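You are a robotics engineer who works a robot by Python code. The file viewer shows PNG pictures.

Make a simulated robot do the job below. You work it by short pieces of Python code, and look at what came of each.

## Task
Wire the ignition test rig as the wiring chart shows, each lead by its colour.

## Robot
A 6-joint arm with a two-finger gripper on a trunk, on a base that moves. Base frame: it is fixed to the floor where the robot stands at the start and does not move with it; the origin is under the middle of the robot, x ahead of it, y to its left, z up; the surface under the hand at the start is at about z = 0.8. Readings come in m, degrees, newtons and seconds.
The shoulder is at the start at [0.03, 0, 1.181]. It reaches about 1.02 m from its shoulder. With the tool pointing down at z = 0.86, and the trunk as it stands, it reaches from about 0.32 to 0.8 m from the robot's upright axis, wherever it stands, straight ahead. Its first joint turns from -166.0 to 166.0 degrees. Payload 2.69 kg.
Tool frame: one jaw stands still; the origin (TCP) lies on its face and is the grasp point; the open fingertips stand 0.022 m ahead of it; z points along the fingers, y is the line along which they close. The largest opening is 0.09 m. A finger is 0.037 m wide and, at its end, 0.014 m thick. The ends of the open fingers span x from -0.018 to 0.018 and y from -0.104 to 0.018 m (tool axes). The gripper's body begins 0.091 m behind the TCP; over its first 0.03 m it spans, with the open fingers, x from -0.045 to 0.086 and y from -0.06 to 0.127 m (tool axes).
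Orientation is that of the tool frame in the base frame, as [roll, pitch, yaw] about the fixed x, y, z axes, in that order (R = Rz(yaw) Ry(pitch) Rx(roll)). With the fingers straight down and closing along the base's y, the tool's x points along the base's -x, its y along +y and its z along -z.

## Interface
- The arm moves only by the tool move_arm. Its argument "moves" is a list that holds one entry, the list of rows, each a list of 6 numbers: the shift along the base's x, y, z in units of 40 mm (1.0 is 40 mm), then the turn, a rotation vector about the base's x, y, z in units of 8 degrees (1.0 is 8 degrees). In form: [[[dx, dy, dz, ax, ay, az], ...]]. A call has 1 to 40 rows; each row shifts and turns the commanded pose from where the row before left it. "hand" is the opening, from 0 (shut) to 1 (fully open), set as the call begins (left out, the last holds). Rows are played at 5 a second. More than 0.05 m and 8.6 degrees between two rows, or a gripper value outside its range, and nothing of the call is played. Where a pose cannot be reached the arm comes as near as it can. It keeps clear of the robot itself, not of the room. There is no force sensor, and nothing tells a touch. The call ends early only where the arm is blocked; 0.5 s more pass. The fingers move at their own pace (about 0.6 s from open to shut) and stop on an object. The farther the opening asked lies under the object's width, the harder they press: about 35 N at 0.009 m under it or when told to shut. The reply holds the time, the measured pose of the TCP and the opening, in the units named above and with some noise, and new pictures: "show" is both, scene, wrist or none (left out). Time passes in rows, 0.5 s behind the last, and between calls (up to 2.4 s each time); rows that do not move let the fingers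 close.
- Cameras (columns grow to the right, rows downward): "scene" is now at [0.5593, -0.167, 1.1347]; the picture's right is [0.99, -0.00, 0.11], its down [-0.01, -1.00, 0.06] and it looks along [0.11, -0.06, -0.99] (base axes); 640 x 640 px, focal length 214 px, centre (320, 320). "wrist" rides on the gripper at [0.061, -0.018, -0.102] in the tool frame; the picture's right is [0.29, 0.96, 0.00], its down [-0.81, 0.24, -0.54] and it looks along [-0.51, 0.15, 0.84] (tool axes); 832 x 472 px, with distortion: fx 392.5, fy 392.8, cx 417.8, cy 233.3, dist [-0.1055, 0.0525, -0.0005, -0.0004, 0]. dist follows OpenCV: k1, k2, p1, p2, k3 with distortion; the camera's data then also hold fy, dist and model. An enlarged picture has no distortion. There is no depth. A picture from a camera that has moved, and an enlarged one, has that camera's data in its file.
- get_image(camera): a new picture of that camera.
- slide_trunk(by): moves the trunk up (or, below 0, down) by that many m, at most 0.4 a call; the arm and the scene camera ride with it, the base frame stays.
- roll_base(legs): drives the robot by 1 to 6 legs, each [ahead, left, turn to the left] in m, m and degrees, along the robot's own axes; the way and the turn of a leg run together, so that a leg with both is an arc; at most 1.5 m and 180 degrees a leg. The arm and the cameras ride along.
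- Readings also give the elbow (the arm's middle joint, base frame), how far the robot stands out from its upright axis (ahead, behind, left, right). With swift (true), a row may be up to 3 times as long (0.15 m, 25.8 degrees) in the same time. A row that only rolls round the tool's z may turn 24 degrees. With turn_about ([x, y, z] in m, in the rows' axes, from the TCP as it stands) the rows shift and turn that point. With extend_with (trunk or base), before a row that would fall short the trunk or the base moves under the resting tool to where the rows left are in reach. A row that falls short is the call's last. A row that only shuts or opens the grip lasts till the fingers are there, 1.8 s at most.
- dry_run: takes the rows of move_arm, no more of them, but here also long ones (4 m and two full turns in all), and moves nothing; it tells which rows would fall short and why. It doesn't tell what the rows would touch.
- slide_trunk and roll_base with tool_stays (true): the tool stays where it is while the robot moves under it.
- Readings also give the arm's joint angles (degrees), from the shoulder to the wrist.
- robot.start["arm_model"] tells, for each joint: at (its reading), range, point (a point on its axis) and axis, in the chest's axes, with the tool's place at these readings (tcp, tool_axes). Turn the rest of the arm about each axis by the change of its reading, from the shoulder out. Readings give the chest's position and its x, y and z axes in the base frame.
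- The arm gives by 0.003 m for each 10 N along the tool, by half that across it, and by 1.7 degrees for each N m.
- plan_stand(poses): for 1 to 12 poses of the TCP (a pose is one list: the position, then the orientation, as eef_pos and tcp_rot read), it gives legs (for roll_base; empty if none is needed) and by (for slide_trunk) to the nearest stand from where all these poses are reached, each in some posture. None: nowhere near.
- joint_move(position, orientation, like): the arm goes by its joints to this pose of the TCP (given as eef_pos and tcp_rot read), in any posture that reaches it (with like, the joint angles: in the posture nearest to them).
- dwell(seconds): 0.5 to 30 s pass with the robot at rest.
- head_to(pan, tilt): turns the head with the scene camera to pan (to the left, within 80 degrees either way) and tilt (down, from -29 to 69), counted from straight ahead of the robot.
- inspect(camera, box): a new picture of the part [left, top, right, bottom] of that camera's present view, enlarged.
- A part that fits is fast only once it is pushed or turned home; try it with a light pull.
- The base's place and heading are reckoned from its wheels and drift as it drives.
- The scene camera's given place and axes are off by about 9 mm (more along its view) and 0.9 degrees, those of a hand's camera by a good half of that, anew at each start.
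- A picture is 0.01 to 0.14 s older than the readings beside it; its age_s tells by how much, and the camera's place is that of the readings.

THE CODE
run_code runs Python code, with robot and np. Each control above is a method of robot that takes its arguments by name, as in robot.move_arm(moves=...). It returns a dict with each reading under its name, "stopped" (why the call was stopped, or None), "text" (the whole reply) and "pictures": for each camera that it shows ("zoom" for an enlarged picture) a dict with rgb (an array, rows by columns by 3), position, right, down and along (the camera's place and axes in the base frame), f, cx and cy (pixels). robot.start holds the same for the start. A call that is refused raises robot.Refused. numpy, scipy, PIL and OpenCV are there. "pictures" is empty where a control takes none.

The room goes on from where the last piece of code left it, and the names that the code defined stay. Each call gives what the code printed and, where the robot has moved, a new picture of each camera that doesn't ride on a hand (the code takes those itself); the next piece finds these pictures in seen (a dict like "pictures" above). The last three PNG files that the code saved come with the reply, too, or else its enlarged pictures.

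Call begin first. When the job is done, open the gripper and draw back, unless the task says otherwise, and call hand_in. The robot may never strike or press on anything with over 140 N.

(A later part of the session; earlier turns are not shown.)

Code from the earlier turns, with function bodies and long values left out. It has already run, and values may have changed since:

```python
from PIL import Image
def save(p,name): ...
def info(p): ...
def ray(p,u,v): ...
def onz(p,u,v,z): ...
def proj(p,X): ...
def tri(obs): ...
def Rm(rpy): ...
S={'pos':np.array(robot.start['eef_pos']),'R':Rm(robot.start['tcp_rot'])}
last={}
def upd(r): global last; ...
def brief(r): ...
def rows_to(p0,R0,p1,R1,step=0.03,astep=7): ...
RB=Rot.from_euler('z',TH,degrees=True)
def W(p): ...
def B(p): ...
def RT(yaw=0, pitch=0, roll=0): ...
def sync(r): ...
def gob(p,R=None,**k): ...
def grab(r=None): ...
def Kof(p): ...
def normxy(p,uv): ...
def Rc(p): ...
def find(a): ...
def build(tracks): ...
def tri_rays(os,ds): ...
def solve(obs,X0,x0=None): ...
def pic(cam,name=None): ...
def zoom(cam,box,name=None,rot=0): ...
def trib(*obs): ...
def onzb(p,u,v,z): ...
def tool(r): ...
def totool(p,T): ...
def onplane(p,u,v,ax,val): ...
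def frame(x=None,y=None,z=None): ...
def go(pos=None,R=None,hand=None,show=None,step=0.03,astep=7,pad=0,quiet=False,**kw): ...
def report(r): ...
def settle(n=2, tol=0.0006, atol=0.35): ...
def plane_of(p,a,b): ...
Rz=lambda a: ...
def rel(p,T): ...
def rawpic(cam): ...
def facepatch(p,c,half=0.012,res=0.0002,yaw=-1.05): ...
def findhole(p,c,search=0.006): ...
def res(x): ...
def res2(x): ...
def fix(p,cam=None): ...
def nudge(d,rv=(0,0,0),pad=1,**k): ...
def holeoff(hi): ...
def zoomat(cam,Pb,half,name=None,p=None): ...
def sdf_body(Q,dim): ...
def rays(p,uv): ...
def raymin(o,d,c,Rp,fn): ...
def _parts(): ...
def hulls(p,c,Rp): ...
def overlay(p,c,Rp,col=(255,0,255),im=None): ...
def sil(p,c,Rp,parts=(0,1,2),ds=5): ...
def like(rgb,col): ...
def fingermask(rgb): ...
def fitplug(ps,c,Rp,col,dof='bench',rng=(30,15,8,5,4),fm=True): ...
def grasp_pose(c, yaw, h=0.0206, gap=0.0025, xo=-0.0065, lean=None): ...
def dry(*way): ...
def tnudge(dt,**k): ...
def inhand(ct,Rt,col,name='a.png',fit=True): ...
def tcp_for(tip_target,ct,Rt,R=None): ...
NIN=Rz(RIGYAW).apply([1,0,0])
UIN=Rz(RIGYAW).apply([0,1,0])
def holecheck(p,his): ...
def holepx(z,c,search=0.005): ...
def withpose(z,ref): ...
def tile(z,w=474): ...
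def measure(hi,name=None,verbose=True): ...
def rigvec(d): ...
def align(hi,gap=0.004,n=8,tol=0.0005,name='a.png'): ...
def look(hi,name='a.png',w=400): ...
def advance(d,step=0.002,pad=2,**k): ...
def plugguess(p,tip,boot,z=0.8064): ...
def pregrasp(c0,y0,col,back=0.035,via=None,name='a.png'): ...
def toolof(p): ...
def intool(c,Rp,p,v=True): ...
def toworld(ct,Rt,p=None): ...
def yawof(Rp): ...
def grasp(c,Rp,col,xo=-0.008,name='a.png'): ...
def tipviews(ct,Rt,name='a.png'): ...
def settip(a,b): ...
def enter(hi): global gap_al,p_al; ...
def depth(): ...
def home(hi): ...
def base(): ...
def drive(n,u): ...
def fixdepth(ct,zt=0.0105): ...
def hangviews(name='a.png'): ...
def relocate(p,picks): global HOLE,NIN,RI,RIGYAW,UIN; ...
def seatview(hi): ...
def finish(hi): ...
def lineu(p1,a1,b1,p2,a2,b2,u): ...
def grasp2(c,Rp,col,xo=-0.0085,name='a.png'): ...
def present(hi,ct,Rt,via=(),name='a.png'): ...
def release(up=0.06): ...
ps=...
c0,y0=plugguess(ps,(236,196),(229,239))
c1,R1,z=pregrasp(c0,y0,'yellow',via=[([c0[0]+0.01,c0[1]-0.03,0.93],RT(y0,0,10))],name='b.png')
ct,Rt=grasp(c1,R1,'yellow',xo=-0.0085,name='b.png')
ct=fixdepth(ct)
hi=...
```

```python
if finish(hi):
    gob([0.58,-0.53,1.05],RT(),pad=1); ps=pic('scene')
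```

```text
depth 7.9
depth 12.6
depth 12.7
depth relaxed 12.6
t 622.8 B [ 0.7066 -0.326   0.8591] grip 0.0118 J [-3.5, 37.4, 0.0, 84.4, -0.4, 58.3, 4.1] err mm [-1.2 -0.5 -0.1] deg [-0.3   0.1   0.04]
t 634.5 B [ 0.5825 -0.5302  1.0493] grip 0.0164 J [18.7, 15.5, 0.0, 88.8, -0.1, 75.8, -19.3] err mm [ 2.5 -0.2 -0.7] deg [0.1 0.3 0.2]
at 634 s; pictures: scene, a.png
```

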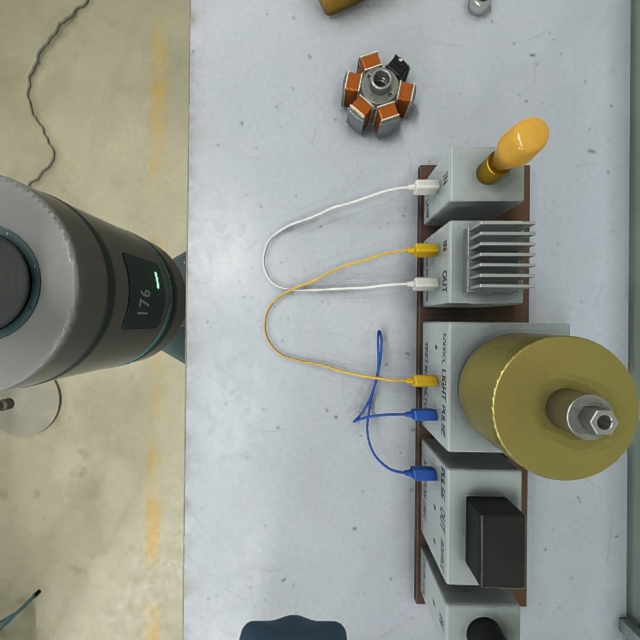

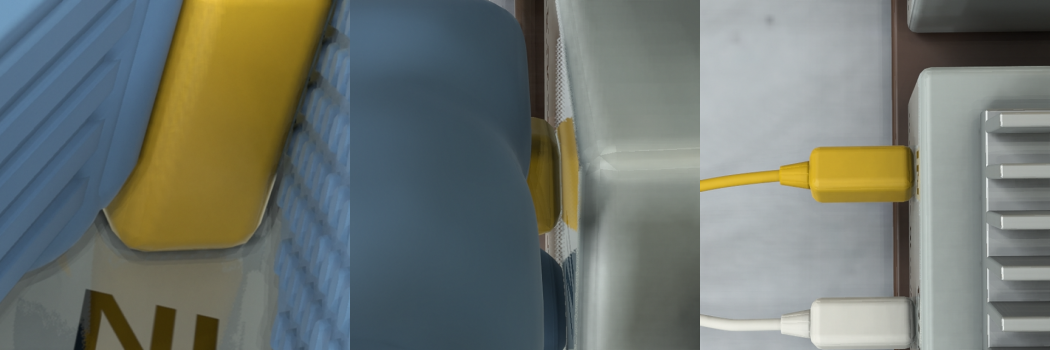

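```python
gob([0.56,-0.40,1.1],RT(),quiet=True)
r=drive(0.065,0.30)
gob([0.68,0.22,1.0],RT(),pad=2)
ps=pic('scene')
```

```text
base (array([0.0661, 0.3134]), 0.0) None
t 641.4 B [0.6803 0.2196 1.0008] grip 0.0164 J [9.2, 26.9, 0.0, 79.4, 0.0, 73.6, -9.3] err mm [ 0.3 -0.4  0.8] deg [-0.   0.2  0.1]
at 641 s; pictures: scene
```

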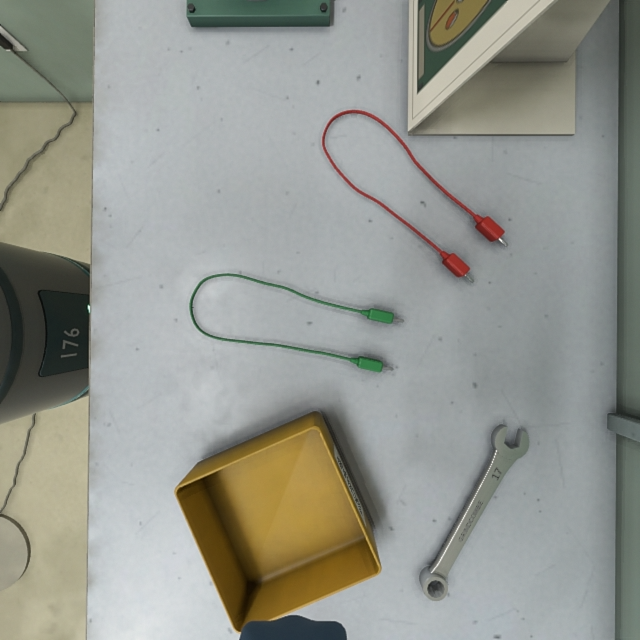

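```python
c0,y0=plugguess(ps,(403,321),(362,313));print(c0,y0)
upd(robot.head_to(pan=-22,tilt=25))
c1,R1,z=pregrasp(c0,y0,'green',via=[([c0[0]-0.01,c0[1]-0.02,0.93],RT(y0,0,10))],name='b.png')
```

```text
len 0.0477
[0.7564 0.3363 0.8064] -11.498559873247107
t 645.8 B [0.7484 0.3328 0.8515] grip 0.0188 J [4.4, 41.2, 0.0, 79.8, 19.7, 58.5, -3.2] err mm [-0.8 -0.4 -2.6] deg [-0.16  0.24  0.1 ]
fit [0.7572 0.3366 0.8064] rpy [  0.    0.  -12.9] n [123] med px 0.45
at 646 s; pictures: scene, b.png
```

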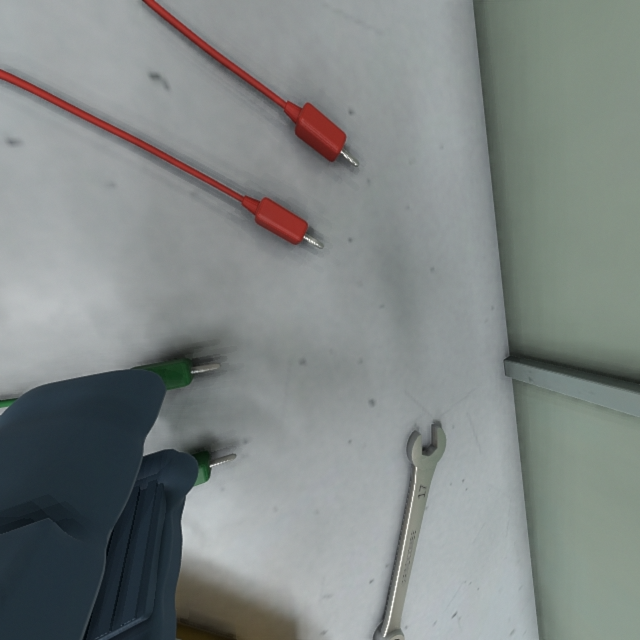

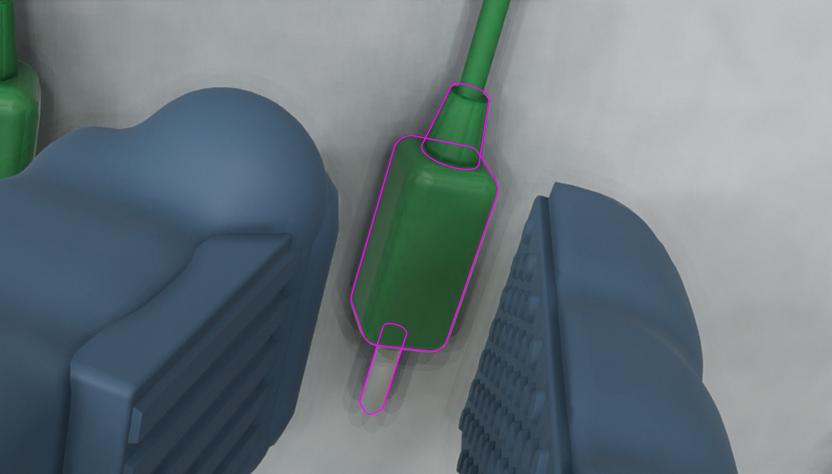

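```python
ct,Rt=grasp(c1,R1,'green',xo=-0.0088,name='b.png'); ct=fixdepth(ct)
Image.open('b.png').resize((1116,316)).save('b.png')
```

```text
fit [0.7562 0.3371 0.8064] rpy [  0.    0.  -13.1] n [130] med px 0.05
   in tool: centre mm [-7.8 -8.3 25.3] axis [-1.     0.003  0.003] TCPz 0.833
fit [0.7558 0.3364 0.8064] rpy [  0.    0.  -13.1] n [98] med px 0.46
   in tool: centre mm [-7.8 -9.7 25.2] axis [-1.     0.002  0.002] TCPz 0.8334
fit [0.7557 0.3371 0.8064] rpy [  0.   0. -13.] n [99] med px 0.47
   in tool: centre mm [-8.6 -9.8 18.2] axis [-1.     0.003  0.003] TCPz 0.8266
fit [0.7576 0.3377 0.8064] rpy [ 0.   0.  -7.8] n [62] med px 1.04
   in tool: centre mm [-9.  -6.9 14.5] axis [-0.995  0.092  0.028] TCPz 0.8222
t 651.5 B [0.7478 0.3422 0.823 ] grip 0.0148 J [3.5, 43.0, 0.0, 81.8, 20.5, 54.1, -2.3] err mm [-0.6 -0.6  0.4] deg [-0.15  0.24 -0.28]
t 652.9 B [0.7478 0.3424 0.8226] grip 0.0117 J [3.5, 43.0, 0.0, 81.7, 20.5, 54.1, -2.2] err mm [-0.6 -0.4  0. ] deg [-0.13  0.34 -0.28]
fit [0.7563 0.3373 0.8064] rpy [  0.    0.  -12.8] n [66] med px 0.04
   in tool: centre mm [-8.6 -7.9 12.1] axis [-1.     0.01   0.001] TCPz 0.8203
t 654.2 B [0.7478 0.3446 0.8506] grip 0.0117 J [3.4, 41.0, 0.0, 80.6, 19.8, 57.1, -0.8] err mm [-0.6  1.8 -2. ] deg [-0.13  0.34 -0.28]
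at 654 s; pictures: scene, b.png
```

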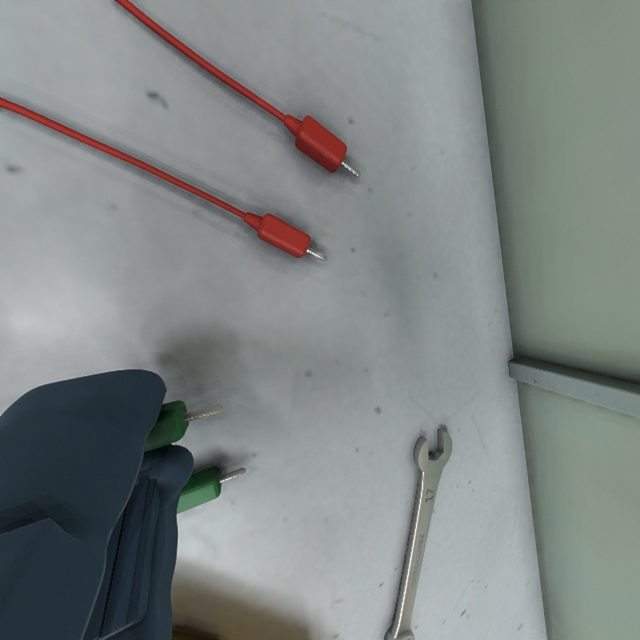

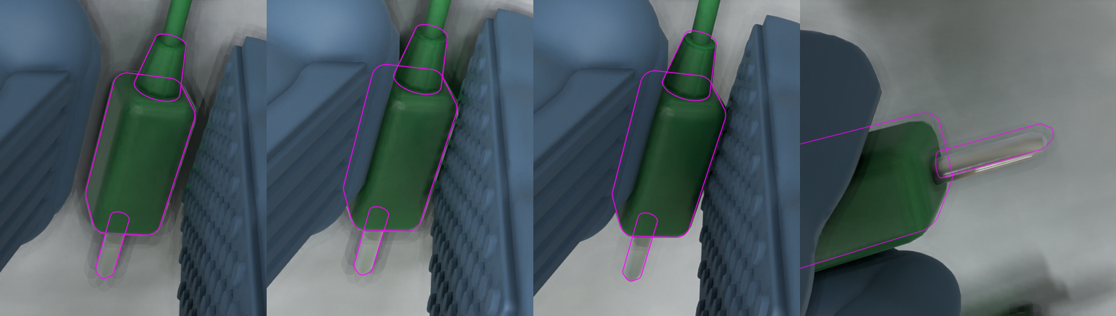

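```python
upd(robot.head_to(pan=0,tilt=10))
gob([0.69,0.35,1.06],RT(0),step=0.015,quiet=True)
r=robot.slide_trunk(by=0.31); sync(r); report(r)
gob([0.53,0.32,1.39],RT(0),step=0.012,pad=3)
s1=pic('scene')
r=drive(0.045,-0.60)
upd(robot.dwell(seconds=2))
```

```text
t 663.5 B [0.6907 0.3517 1.3683] grip 0.0117 J [-3.7, 26.5, 0.0, 71.3, -0.3, 82.3, 3.9] err mm [0. 0. 0.] deg [0. 0. 0.]
t 667.2 B [0.5289 0.3183 1.3882] grip 0.0117 J [-0.5, 2.6, 0.0, 101.2, 0.2, 76.3, 0.6] err mm [-1.1 -1.7 -1.8] deg [ 0.2  0.1 -0.2]
base (array([ 0.0493, -0.604 ]), 0.0) None
at 675 s; pictures: scene
```

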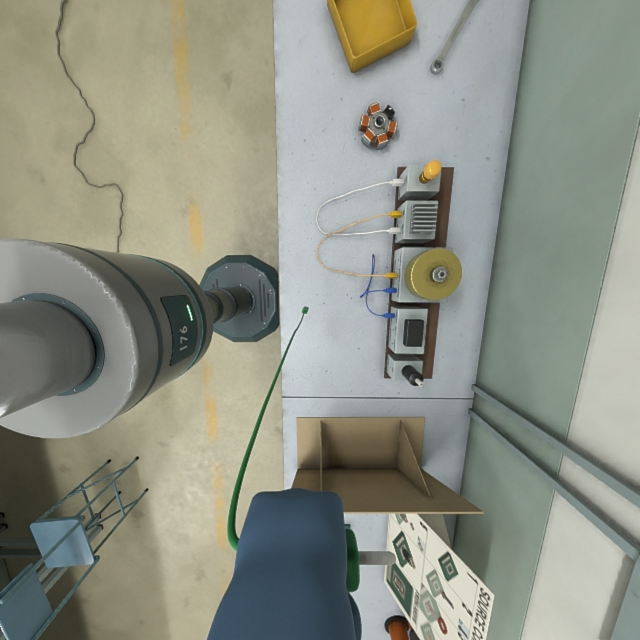

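```python
def lay(n,u):
    gob([n,u,1.335],RT(0),step=0.012,pad=6,quiet=True)
    gob([n,u-0.01,1.295],step=0.008,quiet=True)
    gob([n+0.01,u-0.09,1.22],step=0.012,quiet=True)
    gob([0.56,u-0.18,1.06],step=0.015)
    tr_=last['chest position'][2]-0.965
    r=robot.slide_trunk(by=-tr_,tool_stays=True); sync(r); report(r)
    gob([0.60,u-0.24,0.94],RT(0),step=0.015,pad=3)
lay(0.52,-0.48)
ps=pic('scene')
```

```text
t 690.5 B [ 0.5583 -0.6605  1.0583] grip 0.0117 J [6.7, 32.0, 0.0, 116.6, -0.3, 31.1, -6.3] err mm [-1.7 -0.5 -1.7] deg [-0.2 -0.1  0.2]
t 696.0 B [ 0.558  -0.6616  1.0589] grip 0.0117 J [6.7, 9.6, 0.0, 95.6, -0.2, 74.5, -6.5] err mm [0. 0. 0.] deg [0. 0. 0.]
t 698.6 B [ 0.5985 -0.7199  0.9391] grip 0.0117 J [12.6, 21.4, 0.0, 98.3, 0.2, 60.3, -12.5] err mm [-1.5  0.1 -0.9] deg [ 0.1  0.1 -0. ]
at 699 s; pictures: scene
```

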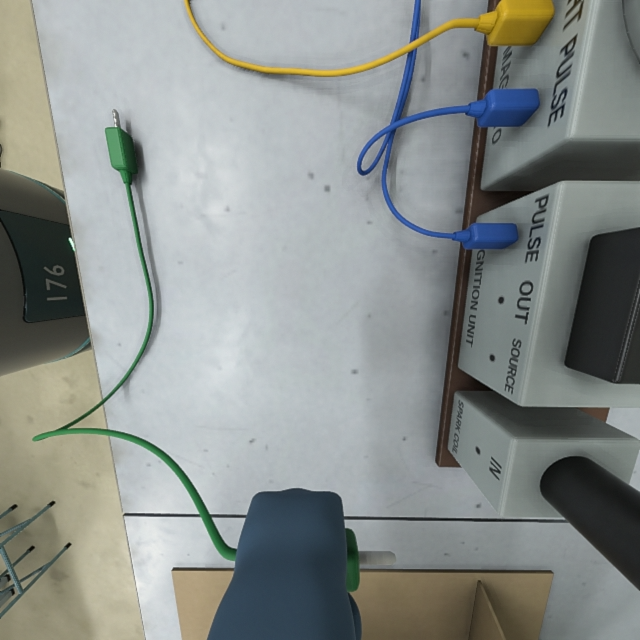

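```python
relocate(ps,{7:(501,300),8:(492,358),9:(478,450)})
hi=9
present(hi,ct,Rt)
```

```text
shift [ 0.0012  0.0052 -0.2056] max px 0.17 [('s', 7), ('s', 8), ('s', 9), ('w', 3)]
pin axis in tool [-1.     0.01   0.001]
t 703.5 B [ 0.678  -0.7458  0.8563] grip 0.0117 J [13.4, 36.9, 0.0, 85.7, 0.3, 57.4, -12.4] err mm [-0.3 -1.1 -1.1] deg [0.3  0.19 0.16]
predicted tip in tiles [241. 235.] [712. 238.]
at 704 s; pictures: scene, a.png
```

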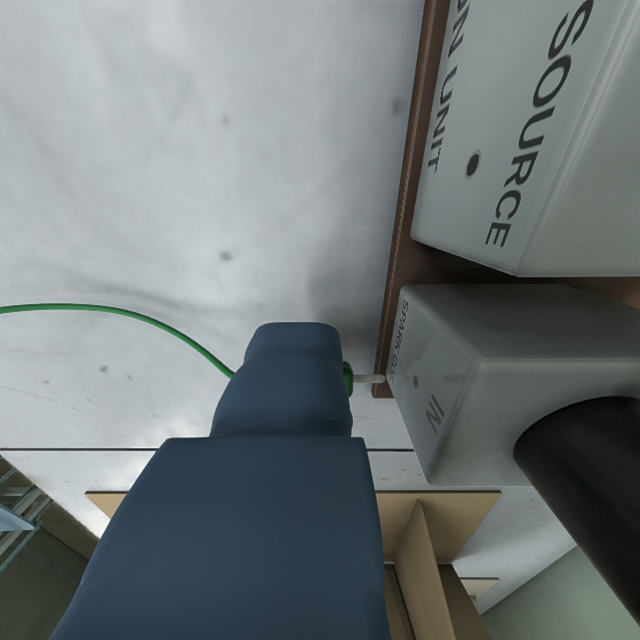

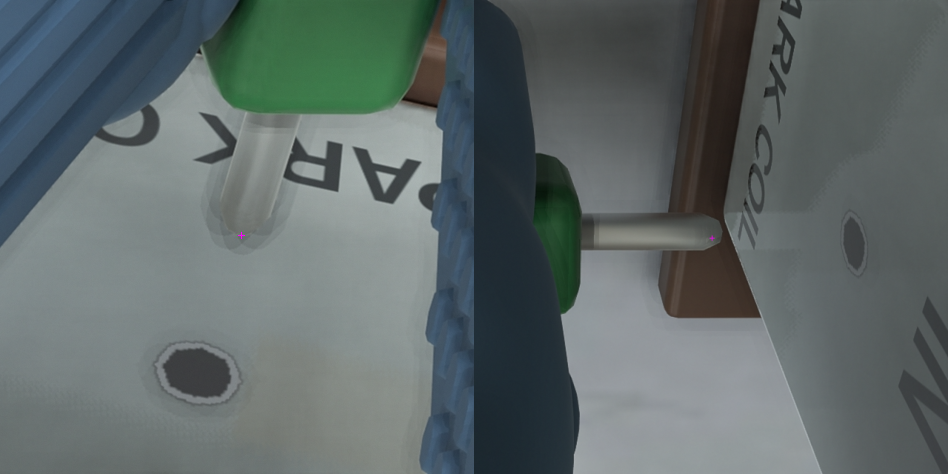

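```python
settip((242,226),(720,231)); enter(hi)
```

```text
tip in tool [-36.5  -7.9  11.8] miss [0.0003, 0.0003]
hole-tip mm (gap,u,z) [12.2  -0.09  1.63] miss [0.0003, 0.0003] dia 4.5 4.5 contrast 0.52 0.69
hole-tip mm (gap,u,z) [5.38 0.46 0.12] miss [0.0003, 0.0003] dia 4.5 4.5 contrast 0.56 0.78
t 705.9 B [ 0.693  -0.7452  0.858 ] grip 0.0117 J [13.1, 38.9, 0.0, 81.8, 0.3, 59.4, -12.1] err mm [-1.4 -0.1 -1. ] deg [0.31 0.29 0.26]
advance [8.1 0.5 0.3]
at 706 s; pictures: scene, a.png
```

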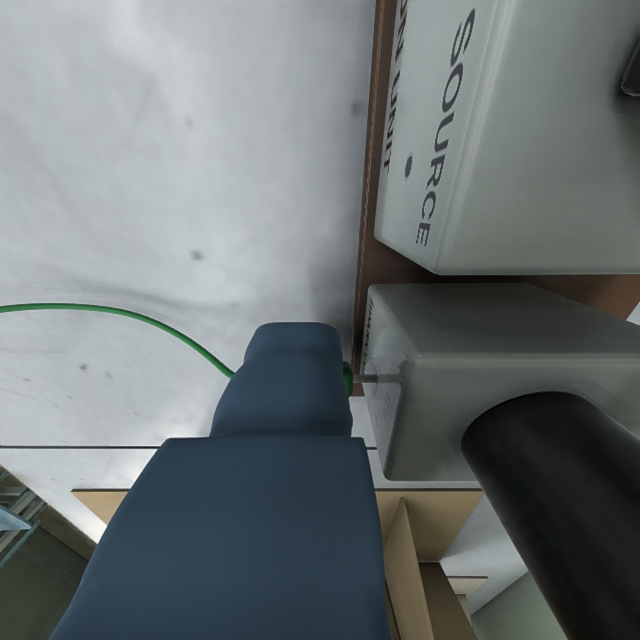

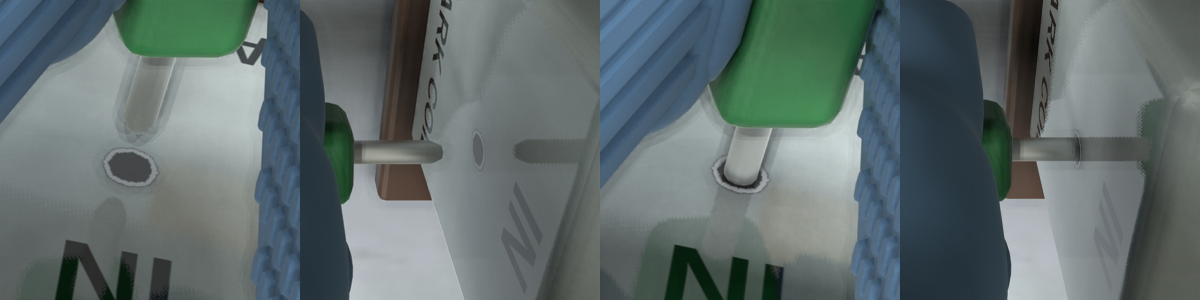

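```python
if finish(hi):
    gob([0.56,-0.70,1.0],RT(),pad=1); ps=pic('scene')
```

```text
depth 8.5
depth 14.1
depth 14.1
depth relaxed 14.1
t 710.9 B [ 0.7043 -0.7458  0.858 ] grip 0.0117 J [12.9, 40.4, 0.0, 79.1, 0.4, 60.7, -11.8] err mm [-1.8 -0.4 -1. ] deg [0.31 0.39 0.26]
t 722.7 B [ 0.5579 -0.6996  1.001 ] grip 0.0166 J [11.3, 12.7, 0.0, 100.6, 0.2, 66.9, -11.1] err mm [-2.1  0.4  1. ] deg [ 0.2  0.3 -0.1]
at 723 s; pictures: scene, a.png
```

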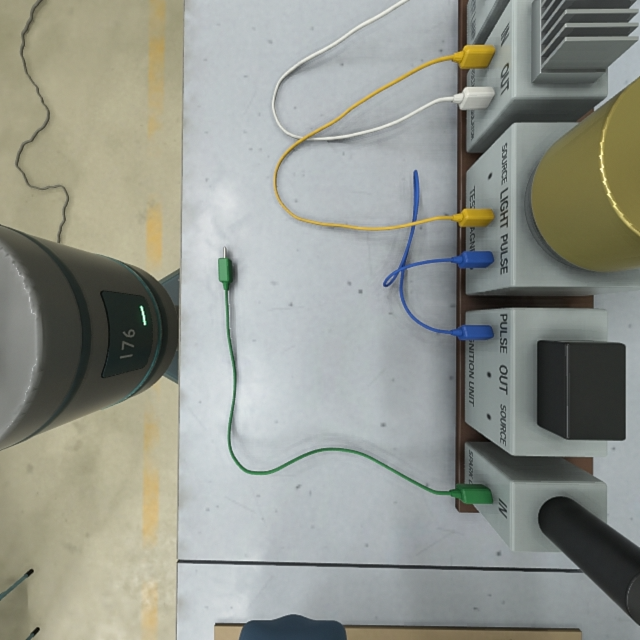

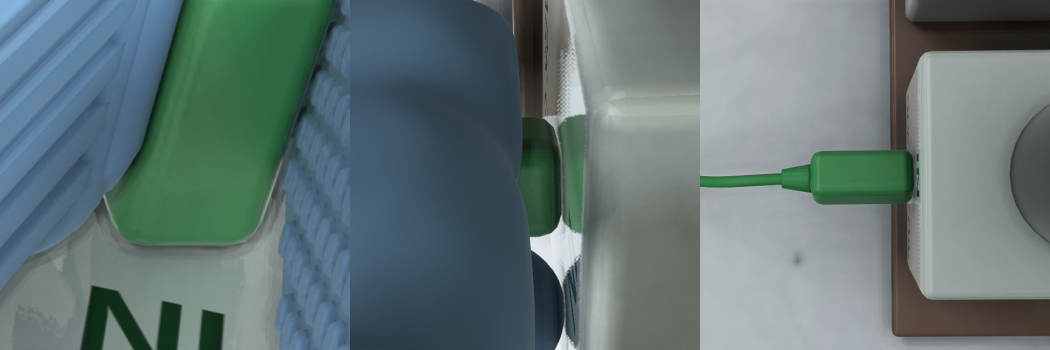

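```python
c0,y0=plugguess(ps,(225,247),(226,290));print(c0,y0)
upd(robot.head_to(pan=-22,tilt=25))
c1,R1,z=pregrasp(c0,y0,'green',via=[([c0[0]+0.015,c0[1]-0.03,0.93],RT(y0,0,10))],name='b.png')
```

```text
len 0.05
[ 0.4577 -0.5285  0.8064] 90.91665425638533
t 730.0 B [ 0.4582 -0.5346  0.8529] grip 0.0187 J [-9.1, 19.8, 0.0, 118.3, 2.7, 58.9, -83.5] err mm [-4.2  0.4 -1.2] deg [-0.1   0.2   0.08]
fit [ 0.4588 -0.5289  0.8064] rpy [ 0.   0.  91.9] n [91] med px 0.13
at 730 s; pictures: scene, b.png
```

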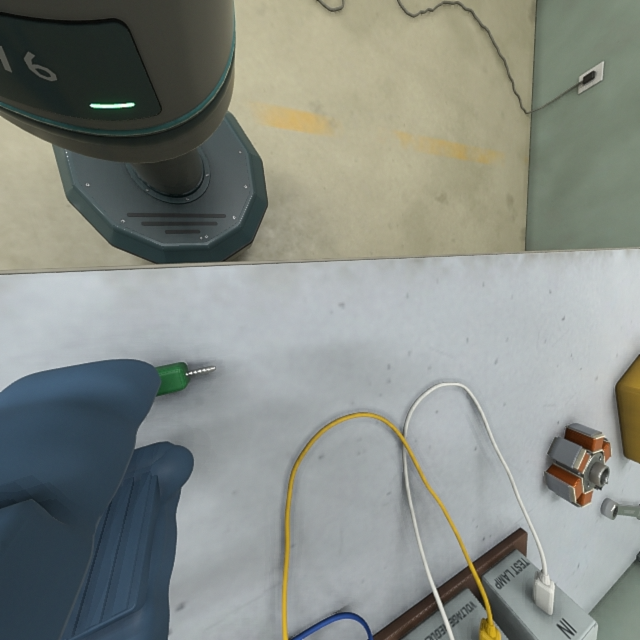

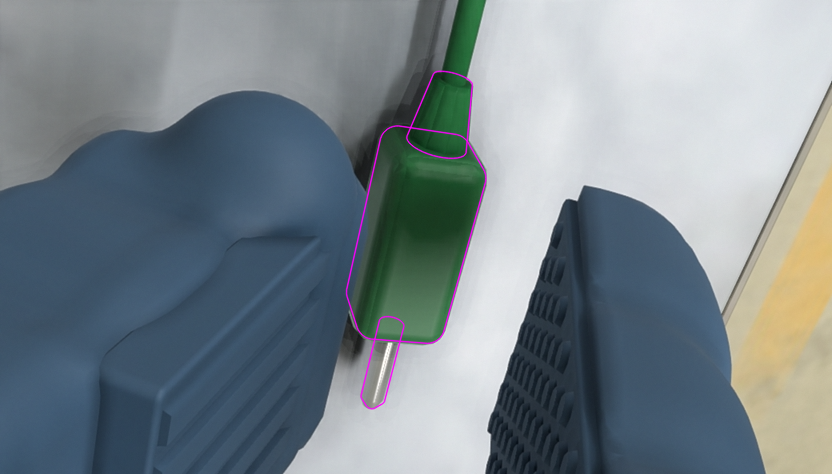

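```python
settle(1)
ct,Rt=grasp(c1,R1,'green',xo=-0.0088,name='b.png'); ct=fixdepth(ct)
Image.open('b.png').resize((1116,316)).save('b.png')
if 0.011<last['grip_width']<0.0128:
    hi=7
    present(hi,ct,Rt,via=[([0.49,-0.56,0.885],RT(60,0,5)),([0.59,-0.62,0.90],RT(15))])
```

```text
t 730.6 B [ 0.4646 -0.536   0.8556] grip 0.0187 J [-8.9, 20.1, 0.0, 117.3, 2.7, 59.5, -83.6] err mm [ 2.2 -1.1  1.5] deg [-0.1   0.2   0.08]
fit [ 0.4599 -0.5286  0.8064] rpy [ 0.   0.  91.4] n [124] med px 0.47
   in tool: centre mm [-9.1 -7.8 25.9] axis [-1.    -0.004 -0.001] TCPz 0.8334
fit [ 0.4587 -0.5289  0.8064] rpy [ 0.   0.  91.5] n [106] med px 0.48
   in tool: centre mm [-8.6 -9.1 26.5] axis [-1.    -0.003 -0.001] TCPz 0.8344
fit [ 0.458  -0.5287  0.8064] rpy [ 0.   0.  91.4] n [120] med px 0.5
   in tool: centre mm [-9.6 -8.9 18.5] axis [-1.    -0.004 -0.002] TCPz 0.8267
fit [ 0.4592 -0.5293  0.8064] rpy [ 0.   0.  91.7] n [69] med px 0.06
   in tool: centre mm [-6.7 -8.6 14.1] axis [-1.    -0.001 -0.002] TCPz 0.8224
t 736.5 B [ 0.4539 -0.5361  0.8218] grip 0.015 J [-9.1, 22.7, 0.0, 120.1, 2.6, 54.4, -84.3] err mm [0.8 0.8 1.1] deg [-0.12  0.5  -0.06]
t 737.7 B [ 0.4537 -0.5357  0.8216] grip 0.0115 J [-9.1, 22.7, 0.0, 120.1, 2.6, 54.5, -84.3] err mm [0.6 1.1 0.9] deg [-0.22  0.49 -0.06]
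fit [ 0.4585 -0.5285  0.8064] rpy [ 0.   0.  91.7] n [62] med px 0.05
   in tool: centre mm [-7.6 -7.9 12.4] axis [-1.    -0.    -0.001] TCPz 0.8207
t 739.0 B [ 0.4561 -0.5361  0.8514] grip 0.0115 J [-9.0, 19.8, 0.0, 118.7, 2.4, 58.8, -84.1] err mm [3.  0.8 0.7] deg [-0.22  0.49 -0.06]
pin axis in tool [-1.    -0.    -0.001]
t 748.2 B [ 0.6839 -0.6321  0.8576] grip 0.0115 J [2.8, 35.7, 0.0, 87.8, 0.4, 56.4, -1.7] err mm [ 2.  -0.2  0.6] deg [0.4  0.09 0.06]
predicted tip in tiles [241. 232.] [711. 235.]
at 748 s; pictures: scene, b.png, a.png
```

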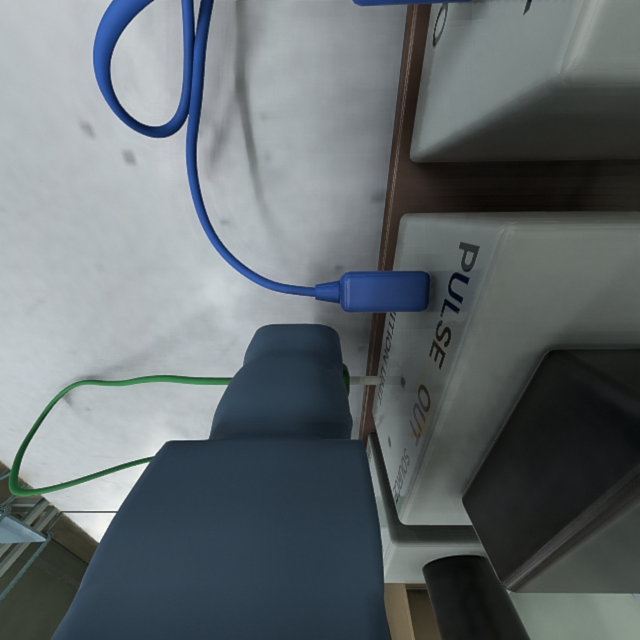

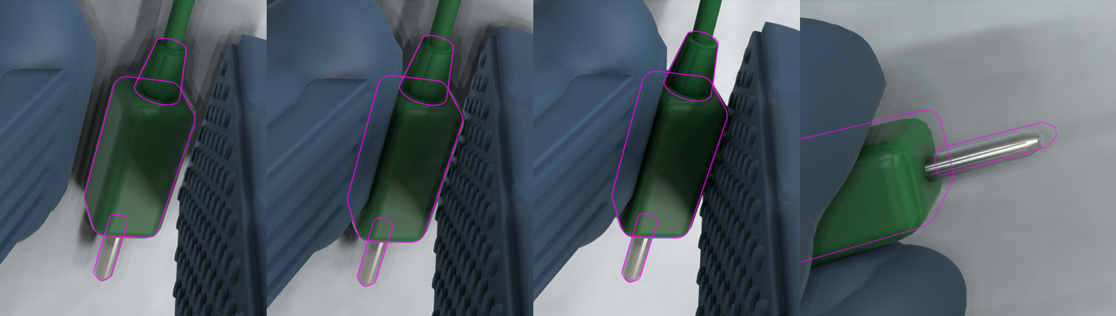

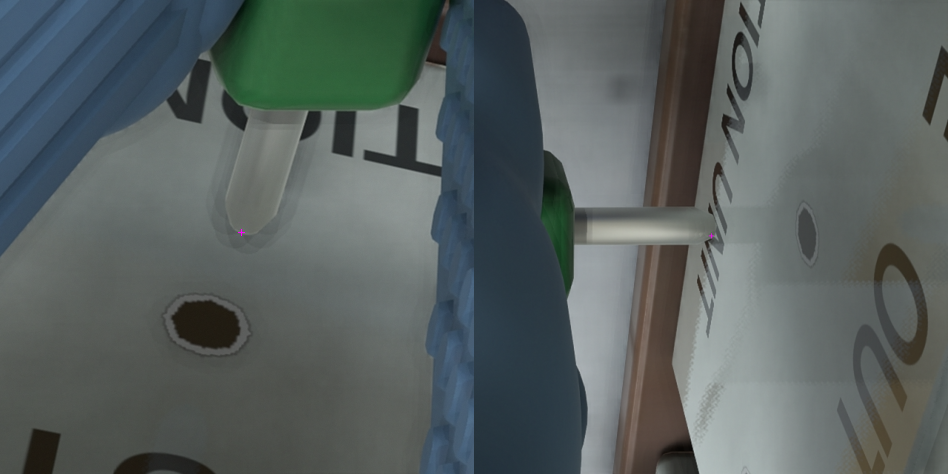

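```python
settip((247,225),(714,226)); enter(hi)
```

```text
tip in tool [-34.8  -7.8  11.6] miss [0.0001, 0.0001]
hole-tip mm (gap,u,z) [ 8.85 -0.66  0.47] miss [0.0001, 0.0001] dia 4.5 4.5 contrast 0.33 0.68
hole-tip mm (gap,u,z) [ 3.83 -0.47 -0.04] miss [0.0001, 0.0001] dia 4.5 4.5 contrast 0.32 0.69
t 750.4 B [ 0.6944 -0.6325  0.8581] grip 0.0115 J [2.8, 37.0, 0.0, 85.4, 0.4, 57.5, -1.7] err mm [1.4 0.3 0.6] deg [0.4  0.09 0.06]
advance [ 4.  -1.1  0.1]
at 750 s; pictures: scene, a.png
```

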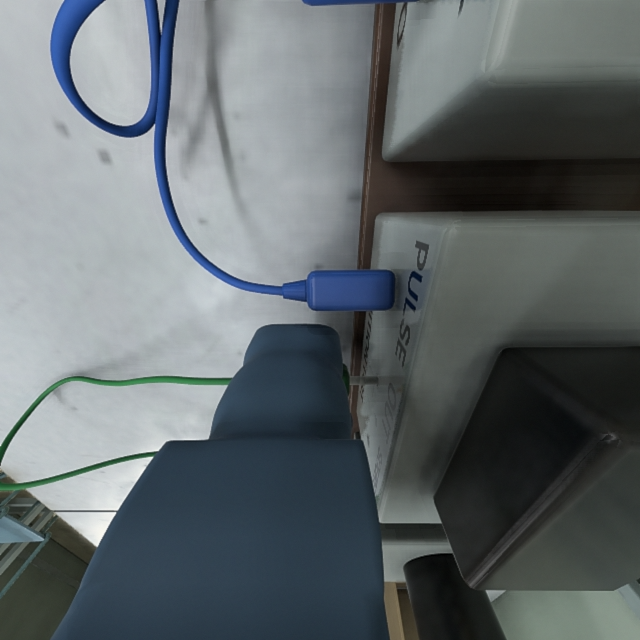

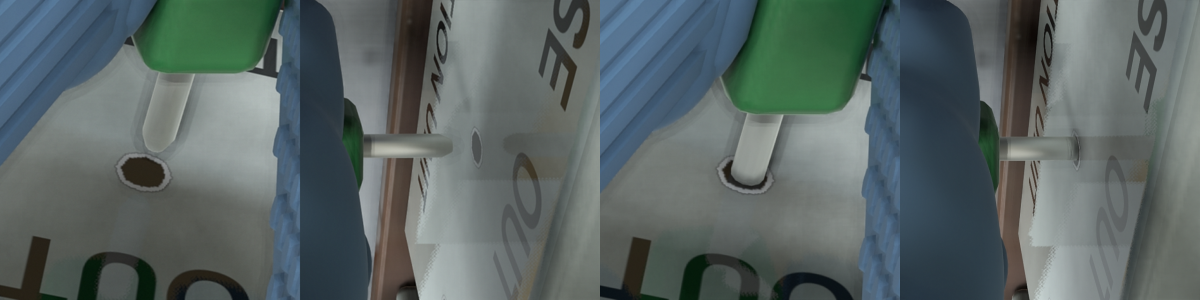

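```python
r=go(S['pos']+W(NIN*0.003-UIN*0.0006),step=0.0015,pad=2); print(depth()); im=look(hi,'a.png',300)
```

```text
t 751.5 B [ 0.6969 -0.6328  0.8576] grip 0.0115 J [2.8, 37.4, 0.0, 84.7, 0.4, 57.9, -1.7] err mm [0.9 0.6 0.1] deg [0.4  0.19 0.06]
2.705032008895749
at 752 s; pictures: scene, a.png
```

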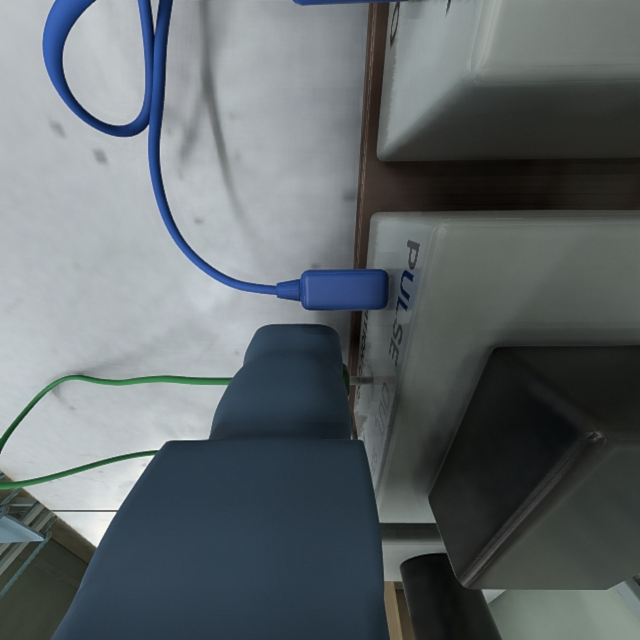

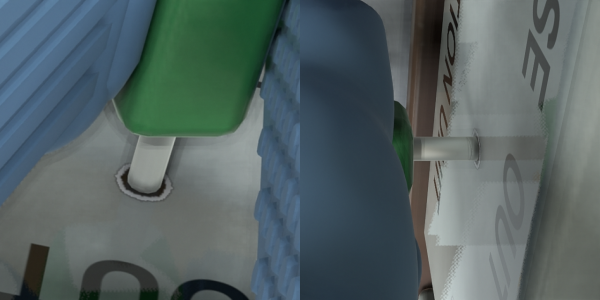

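```python
for d in (0.006,0.007,0.0025,-0.006):
    advance(d,quiet=True); print(round(depth(),1))
upd(robot.head_to(pan=-3,tilt=28)); im=look(hi,'a.png',350)
```

```text
8.0
13.3
13.2
13.2
at 757 s; pictures: scene, a.png
```

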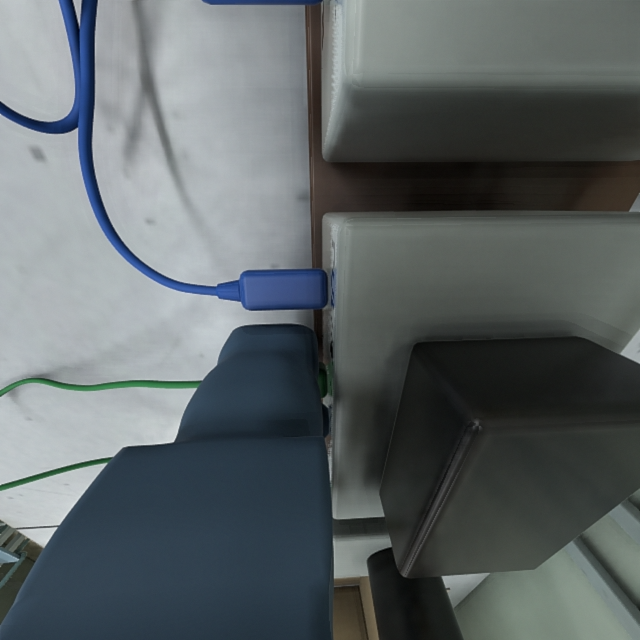

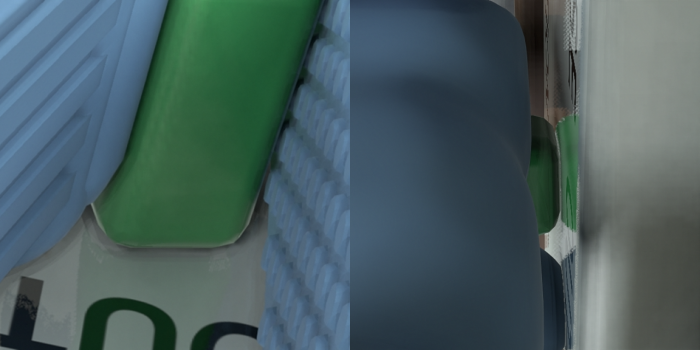

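```python
release(); gob(B(S['pos'])+[0,0,0.065],quiet=True)
z=seatview(hi)
gob([0.56,-0.66,1.1],RT(),quiet=True); s1=pic('scene')
Image.fromarray(np.hstack([tile(z,400),tile(s1,400)])).save('a.png')
r=drive(0.08,0.33)
gob([0.72,0.28,1.0],RT(),pad=2)
ps=pic('scene')
```

```text
base (array([0.0761, 0.332 ]), -0.09999999999999964) None
t 775.6 B [0.72   0.2793 0.9995] grip 0.0165 J [4.8, 30.2, 0.0, 74.4, 0.3, 74.9, -4.6] err mm [-0.  -0.7 -0.5] deg [ 0.2 -0.3 -0.4]
at 776 s; pictures: scene, a.png
```

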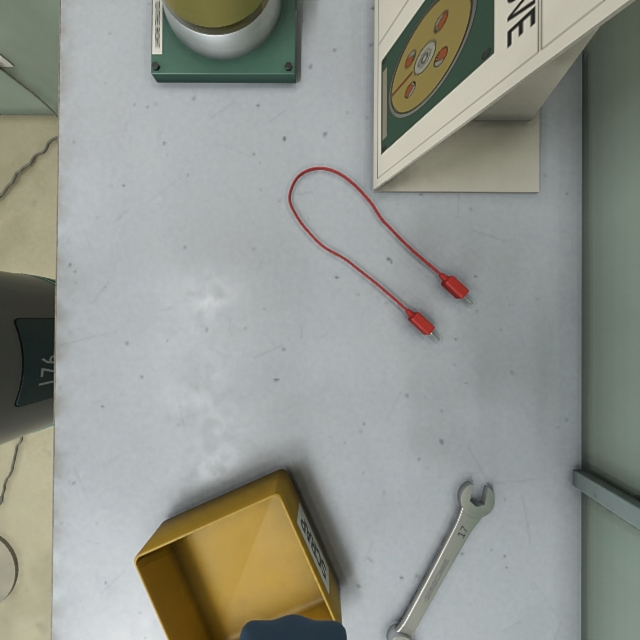

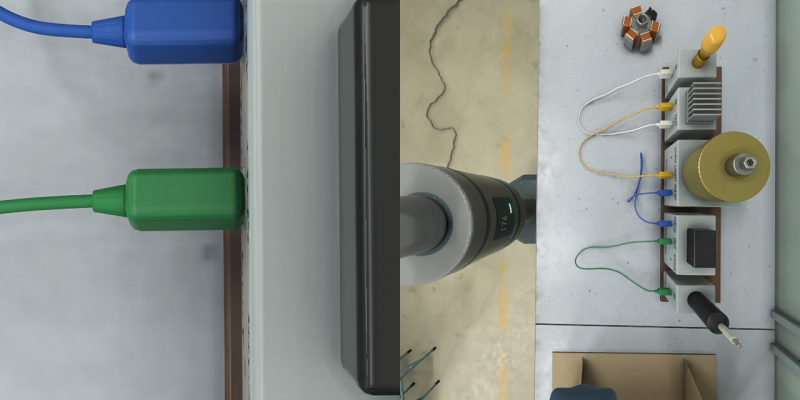

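```python
c0,y0=plugguess(ps,(440,340),(406,311));print(c0,y0)
print('card',onzb(ps,375,190,0.802),onzb(ps,539,192,0.802))
P,Rg=grasp_pose(c0,y0);Rb=RB.inv()*Rg
for q in [(0.086,0.127,-0.091),(0,0.127,-0.091),(-0.045,0.127,-0.091),(0.086,0,-0.091)]: print(q,(P+Rb.apply(q)).round(3))
upd(robot.head_to(pan=-15,tilt=28))
c1,R1,z=pregrasp(c0,y0,'red',via=[([c0[0]-0.03,c0[1]-0.04,0.93],RT(y0,0,17))],name='b.png')
```

```text
len 0.051
[0.8452 0.3867 0.8064] -41.344404697505965
card [0.7961 0.5438 0.802 ] [0.987  0.5384 0.802 ]
(0.086, 0.127, -0.091) [0.842 0.523 0.945]
(0, 0.127, -0.091) [0.907 0.466 0.945]
(-0.045, 0.127, -0.091) [0.941 0.437 0.945]
(0.086, 0, -0.091) [0.762 0.432 0.908]
t 780.6 B [0.8365 0.3882 0.8535] grip 0.0184 J [-0.5, 47.6, 0.0, 67.8, 15.7, 54.0, 33.6] err mm [-0.9  0.6 -0.6] deg [0.06 0.22 0.04]
fit [0.8465 0.3862 0.8064] rpy [  0.    0.  -43.9] n [121] med px 0.97
at 781 s; pictures: scene, b.png
```

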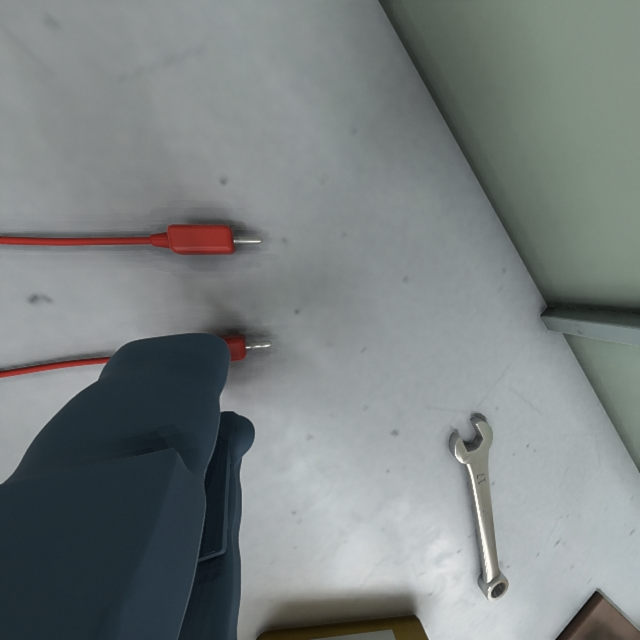

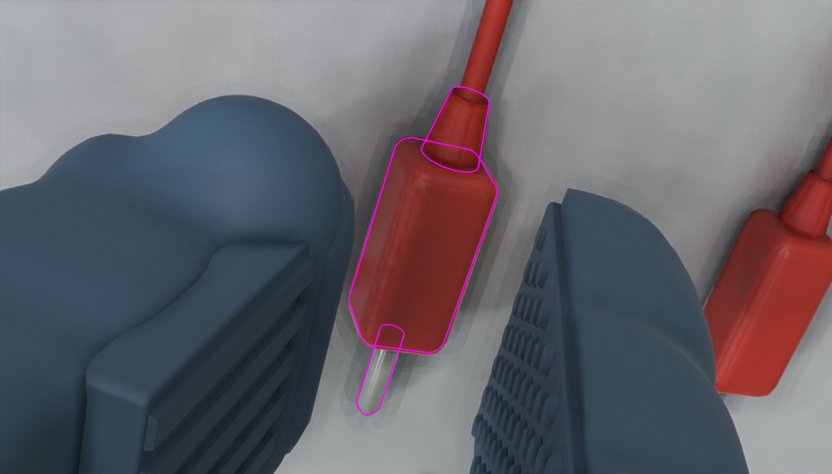

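```python
ct,Rt=grasp(c1,R1,'red',xo=-0.0088,name='b.png'); ct=fixdepth(ct,0.011)
Image.open('b.png').resize((1116,316)).save('b.png')
```

```text
fit [0.8454 0.3864 0.8064] rpy [  0.   0. -44.] n [133] med px 0.48
   in tool: centre mm [-6.7 -9.4 24.9] axis [-1.     0.001  0.002] TCPz 0.8329
fit [0.8441 0.3875 0.8064] rpy [  0.    0.  -43.8] n [136] med px 0.46
   in tool: centre mm [ -7.4 -10.   25.6] axis [-1.     0.003  0.003] TCPz 0.8338
fit [0.8459 0.3876 0.8064] rpy [  0.    0.  -44.1] n [113] med px 0.97
   in tool: centre mm [ -9.9 -10.   19.4] axis [-1.     0.     0.001] TCPz 0.8279
fit [0.845  0.3878 0.8064] rpy [  0.    0.  -43.9] n [102] med px 0.44
   in tool: centre mm [-7.6 -8.5 14.3] axis [-1.     0.002  0.002] TCPz 0.8226
t 786.4 B [0.8422 0.394  0.8211] grip 0.0153 J [-1.2, 50.0, 0.0, 68.5, 15.6, 50.3, 36.2] err mm [ 0.6 -1.2  0.2] deg [0.07 0.07 0.04]
t 787.8 B [0.8419 0.3942 0.8206] grip 0.0115 J [-1.2, 50.0, 0.0, 68.5, 15.6, 50.3, 36.3] err mm [ 0.2 -1.  -0.3] deg [0.07 0.07 0.04]
fit [0.8463 0.3879 0.8064] rpy [  0.    0.  -43.6] n [84] med px 0.48
   in tool: centre mm [-7.8 -7.8 12.7] axis [-1.     0.008  0.002] TCPz 0.8208
t 789.1 B [0.8419 0.3956 0.8502] grip 0.0115 J [-1.3, 48.2, 0.0, 67.1, 14.9, 53.3, 37.4] err mm [ 0.3  0.3 -0.7] deg [0.07 0.07 0.04]
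at 789 s; pictures: scene, b.png
```

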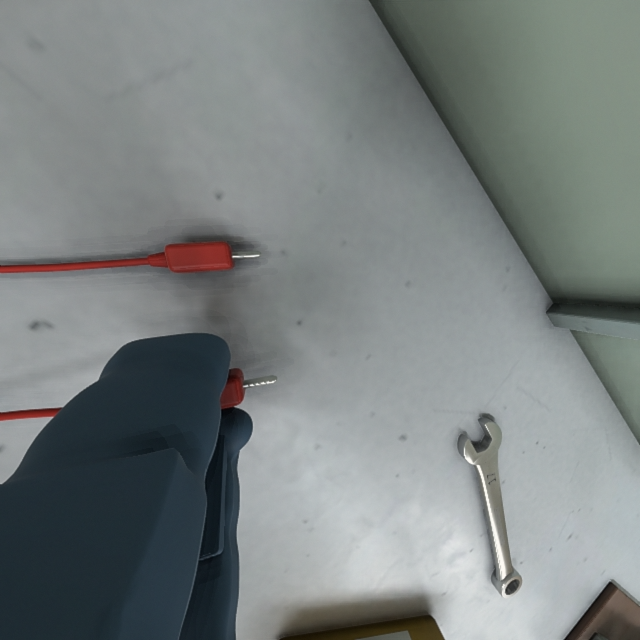

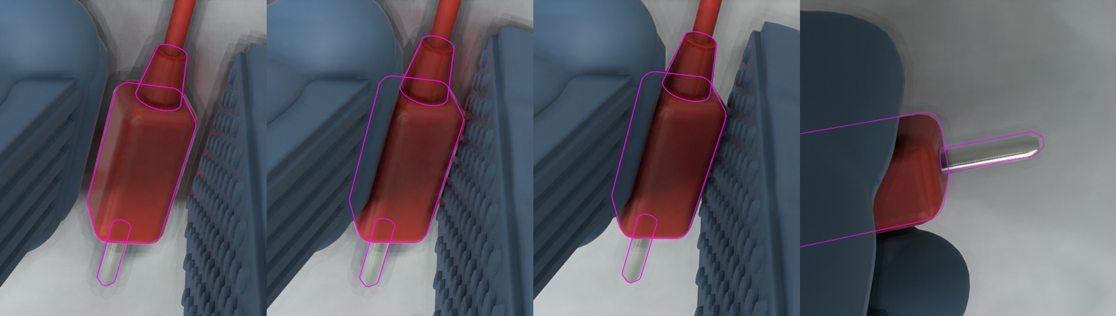

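```python
gob([0.81,0.37,0.95],RT(-35,0,10),step=0.015,quiet=True)
upd(robot.head_to(pan=0,tilt=10))
gob([0.76,0.37,1.06],RT(-10),step=0.015,quiet=True)
r=robot.slide_trunk(by=0.31); sync(r); report(r)
gob([0.53,0.33,1.39],RT(0),step=0.012,pad=3)
r=drive(0.045,-0.56)
upd(robot.dwell(seconds=2))
```

```text
t 798.9 B [0.761  0.3708 1.3696] grip 0.0115 J [-3.6, 37.1, 0.0, 53.1, -0.2, 89.6, 13.7] err mm [0. 0. 0.] deg [0. 0. 0.]
t 804.0 B [0.5295 0.33   1.3892] grip 0.0115 J [0.1, 1.0, 0.0, 102.5, 0.2, 76.3, -0.4] err mm [-0.5  0.  -0.8] deg [0.1 0.  0.2]
base (array([ 0.037 , -0.5904]), 0.3000000000000007) None
at 811 s; pictures: scene
```

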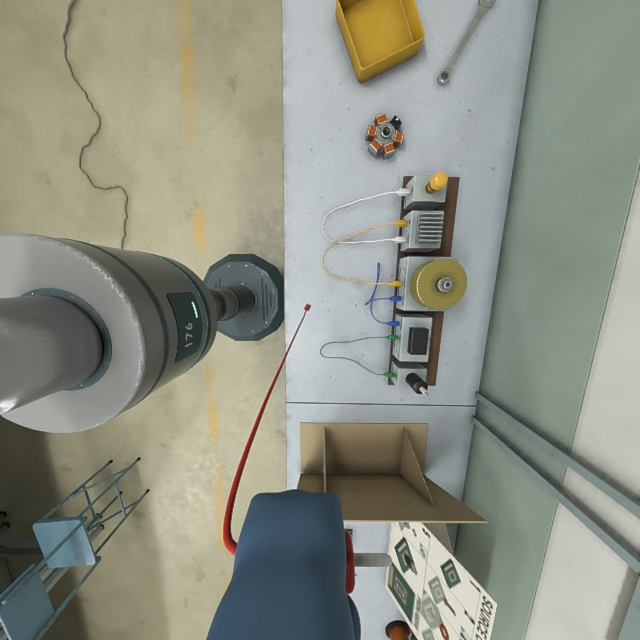

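```python
print('front edge',onzb(seen['scene'],285,300,0.802))
lay(0.52,-0.455)
ps=pic('scene')
```

```text
front edge [ 0.3962 -0.5475  0.802 ]
t 827.2 B [ 0.5593 -0.6328  1.0603] grip 0.0115 J [4.9, 32.7, 0.0, 114.6, -0.6, 32.6, -4.2] err mm [-0.7  2.2  0.3] deg [-0.4  0.1 -0.2]
t 832.4 B [ 0.5595 -0.6326  1.0608] grip 0.0115 J [4.9, 11.1, 0.0, 93.4, -0.3, 75.3, -4.6] err mm [0. 0. 0.] deg [0. 0. 0.]
t 835.4 B [ 0.6014 -0.6952  0.9367] grip 0.0115 J [11.5, 22.4, 0.0, 96.7, 0.4, 60.6, -11.5] err mm [ 1.4 -0.2 -3.3] deg [ 0.3 -0.3 -0.1]
at 835 s; pictures: scene
```

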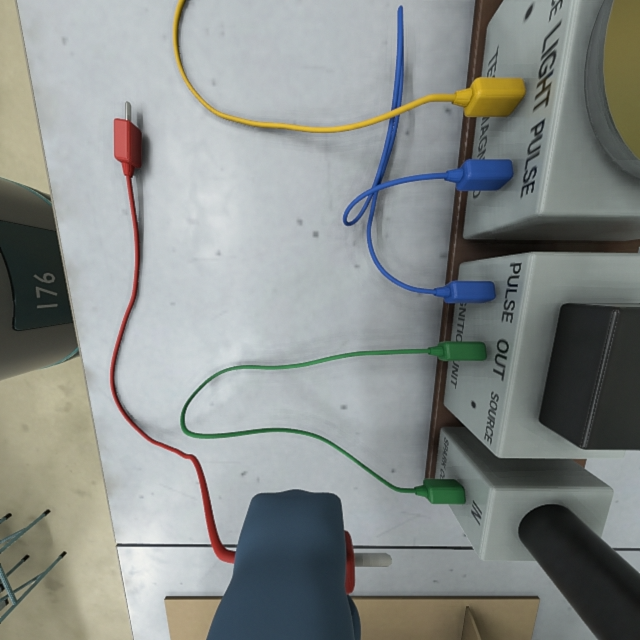

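```python
relocate(ps,{8:(474,404.5),3:(529.5,10.5)})
hi=8
present(hi,ct,Rt)
```

```text
shift [-0.0058 -0.005  -0.2883] max px 0.47 [('s', 8), ('w', 3), ('w', 8)]
pin axis in tool [-1.     0.008  0.002]
t 840.3 B [ 0.6715 -0.6814  0.8574] grip 0.0115 J [8.9, 36.0, 0.0, 87.2, 0.4, 56.4, -7.9] err mm [-1.9  0.8 -0.3] deg [ 0.3  -0.11  0.14]
predicted tip in tiles [240. 232.] [710. 239.]
at 840 s; pictures: scene, a.png
```

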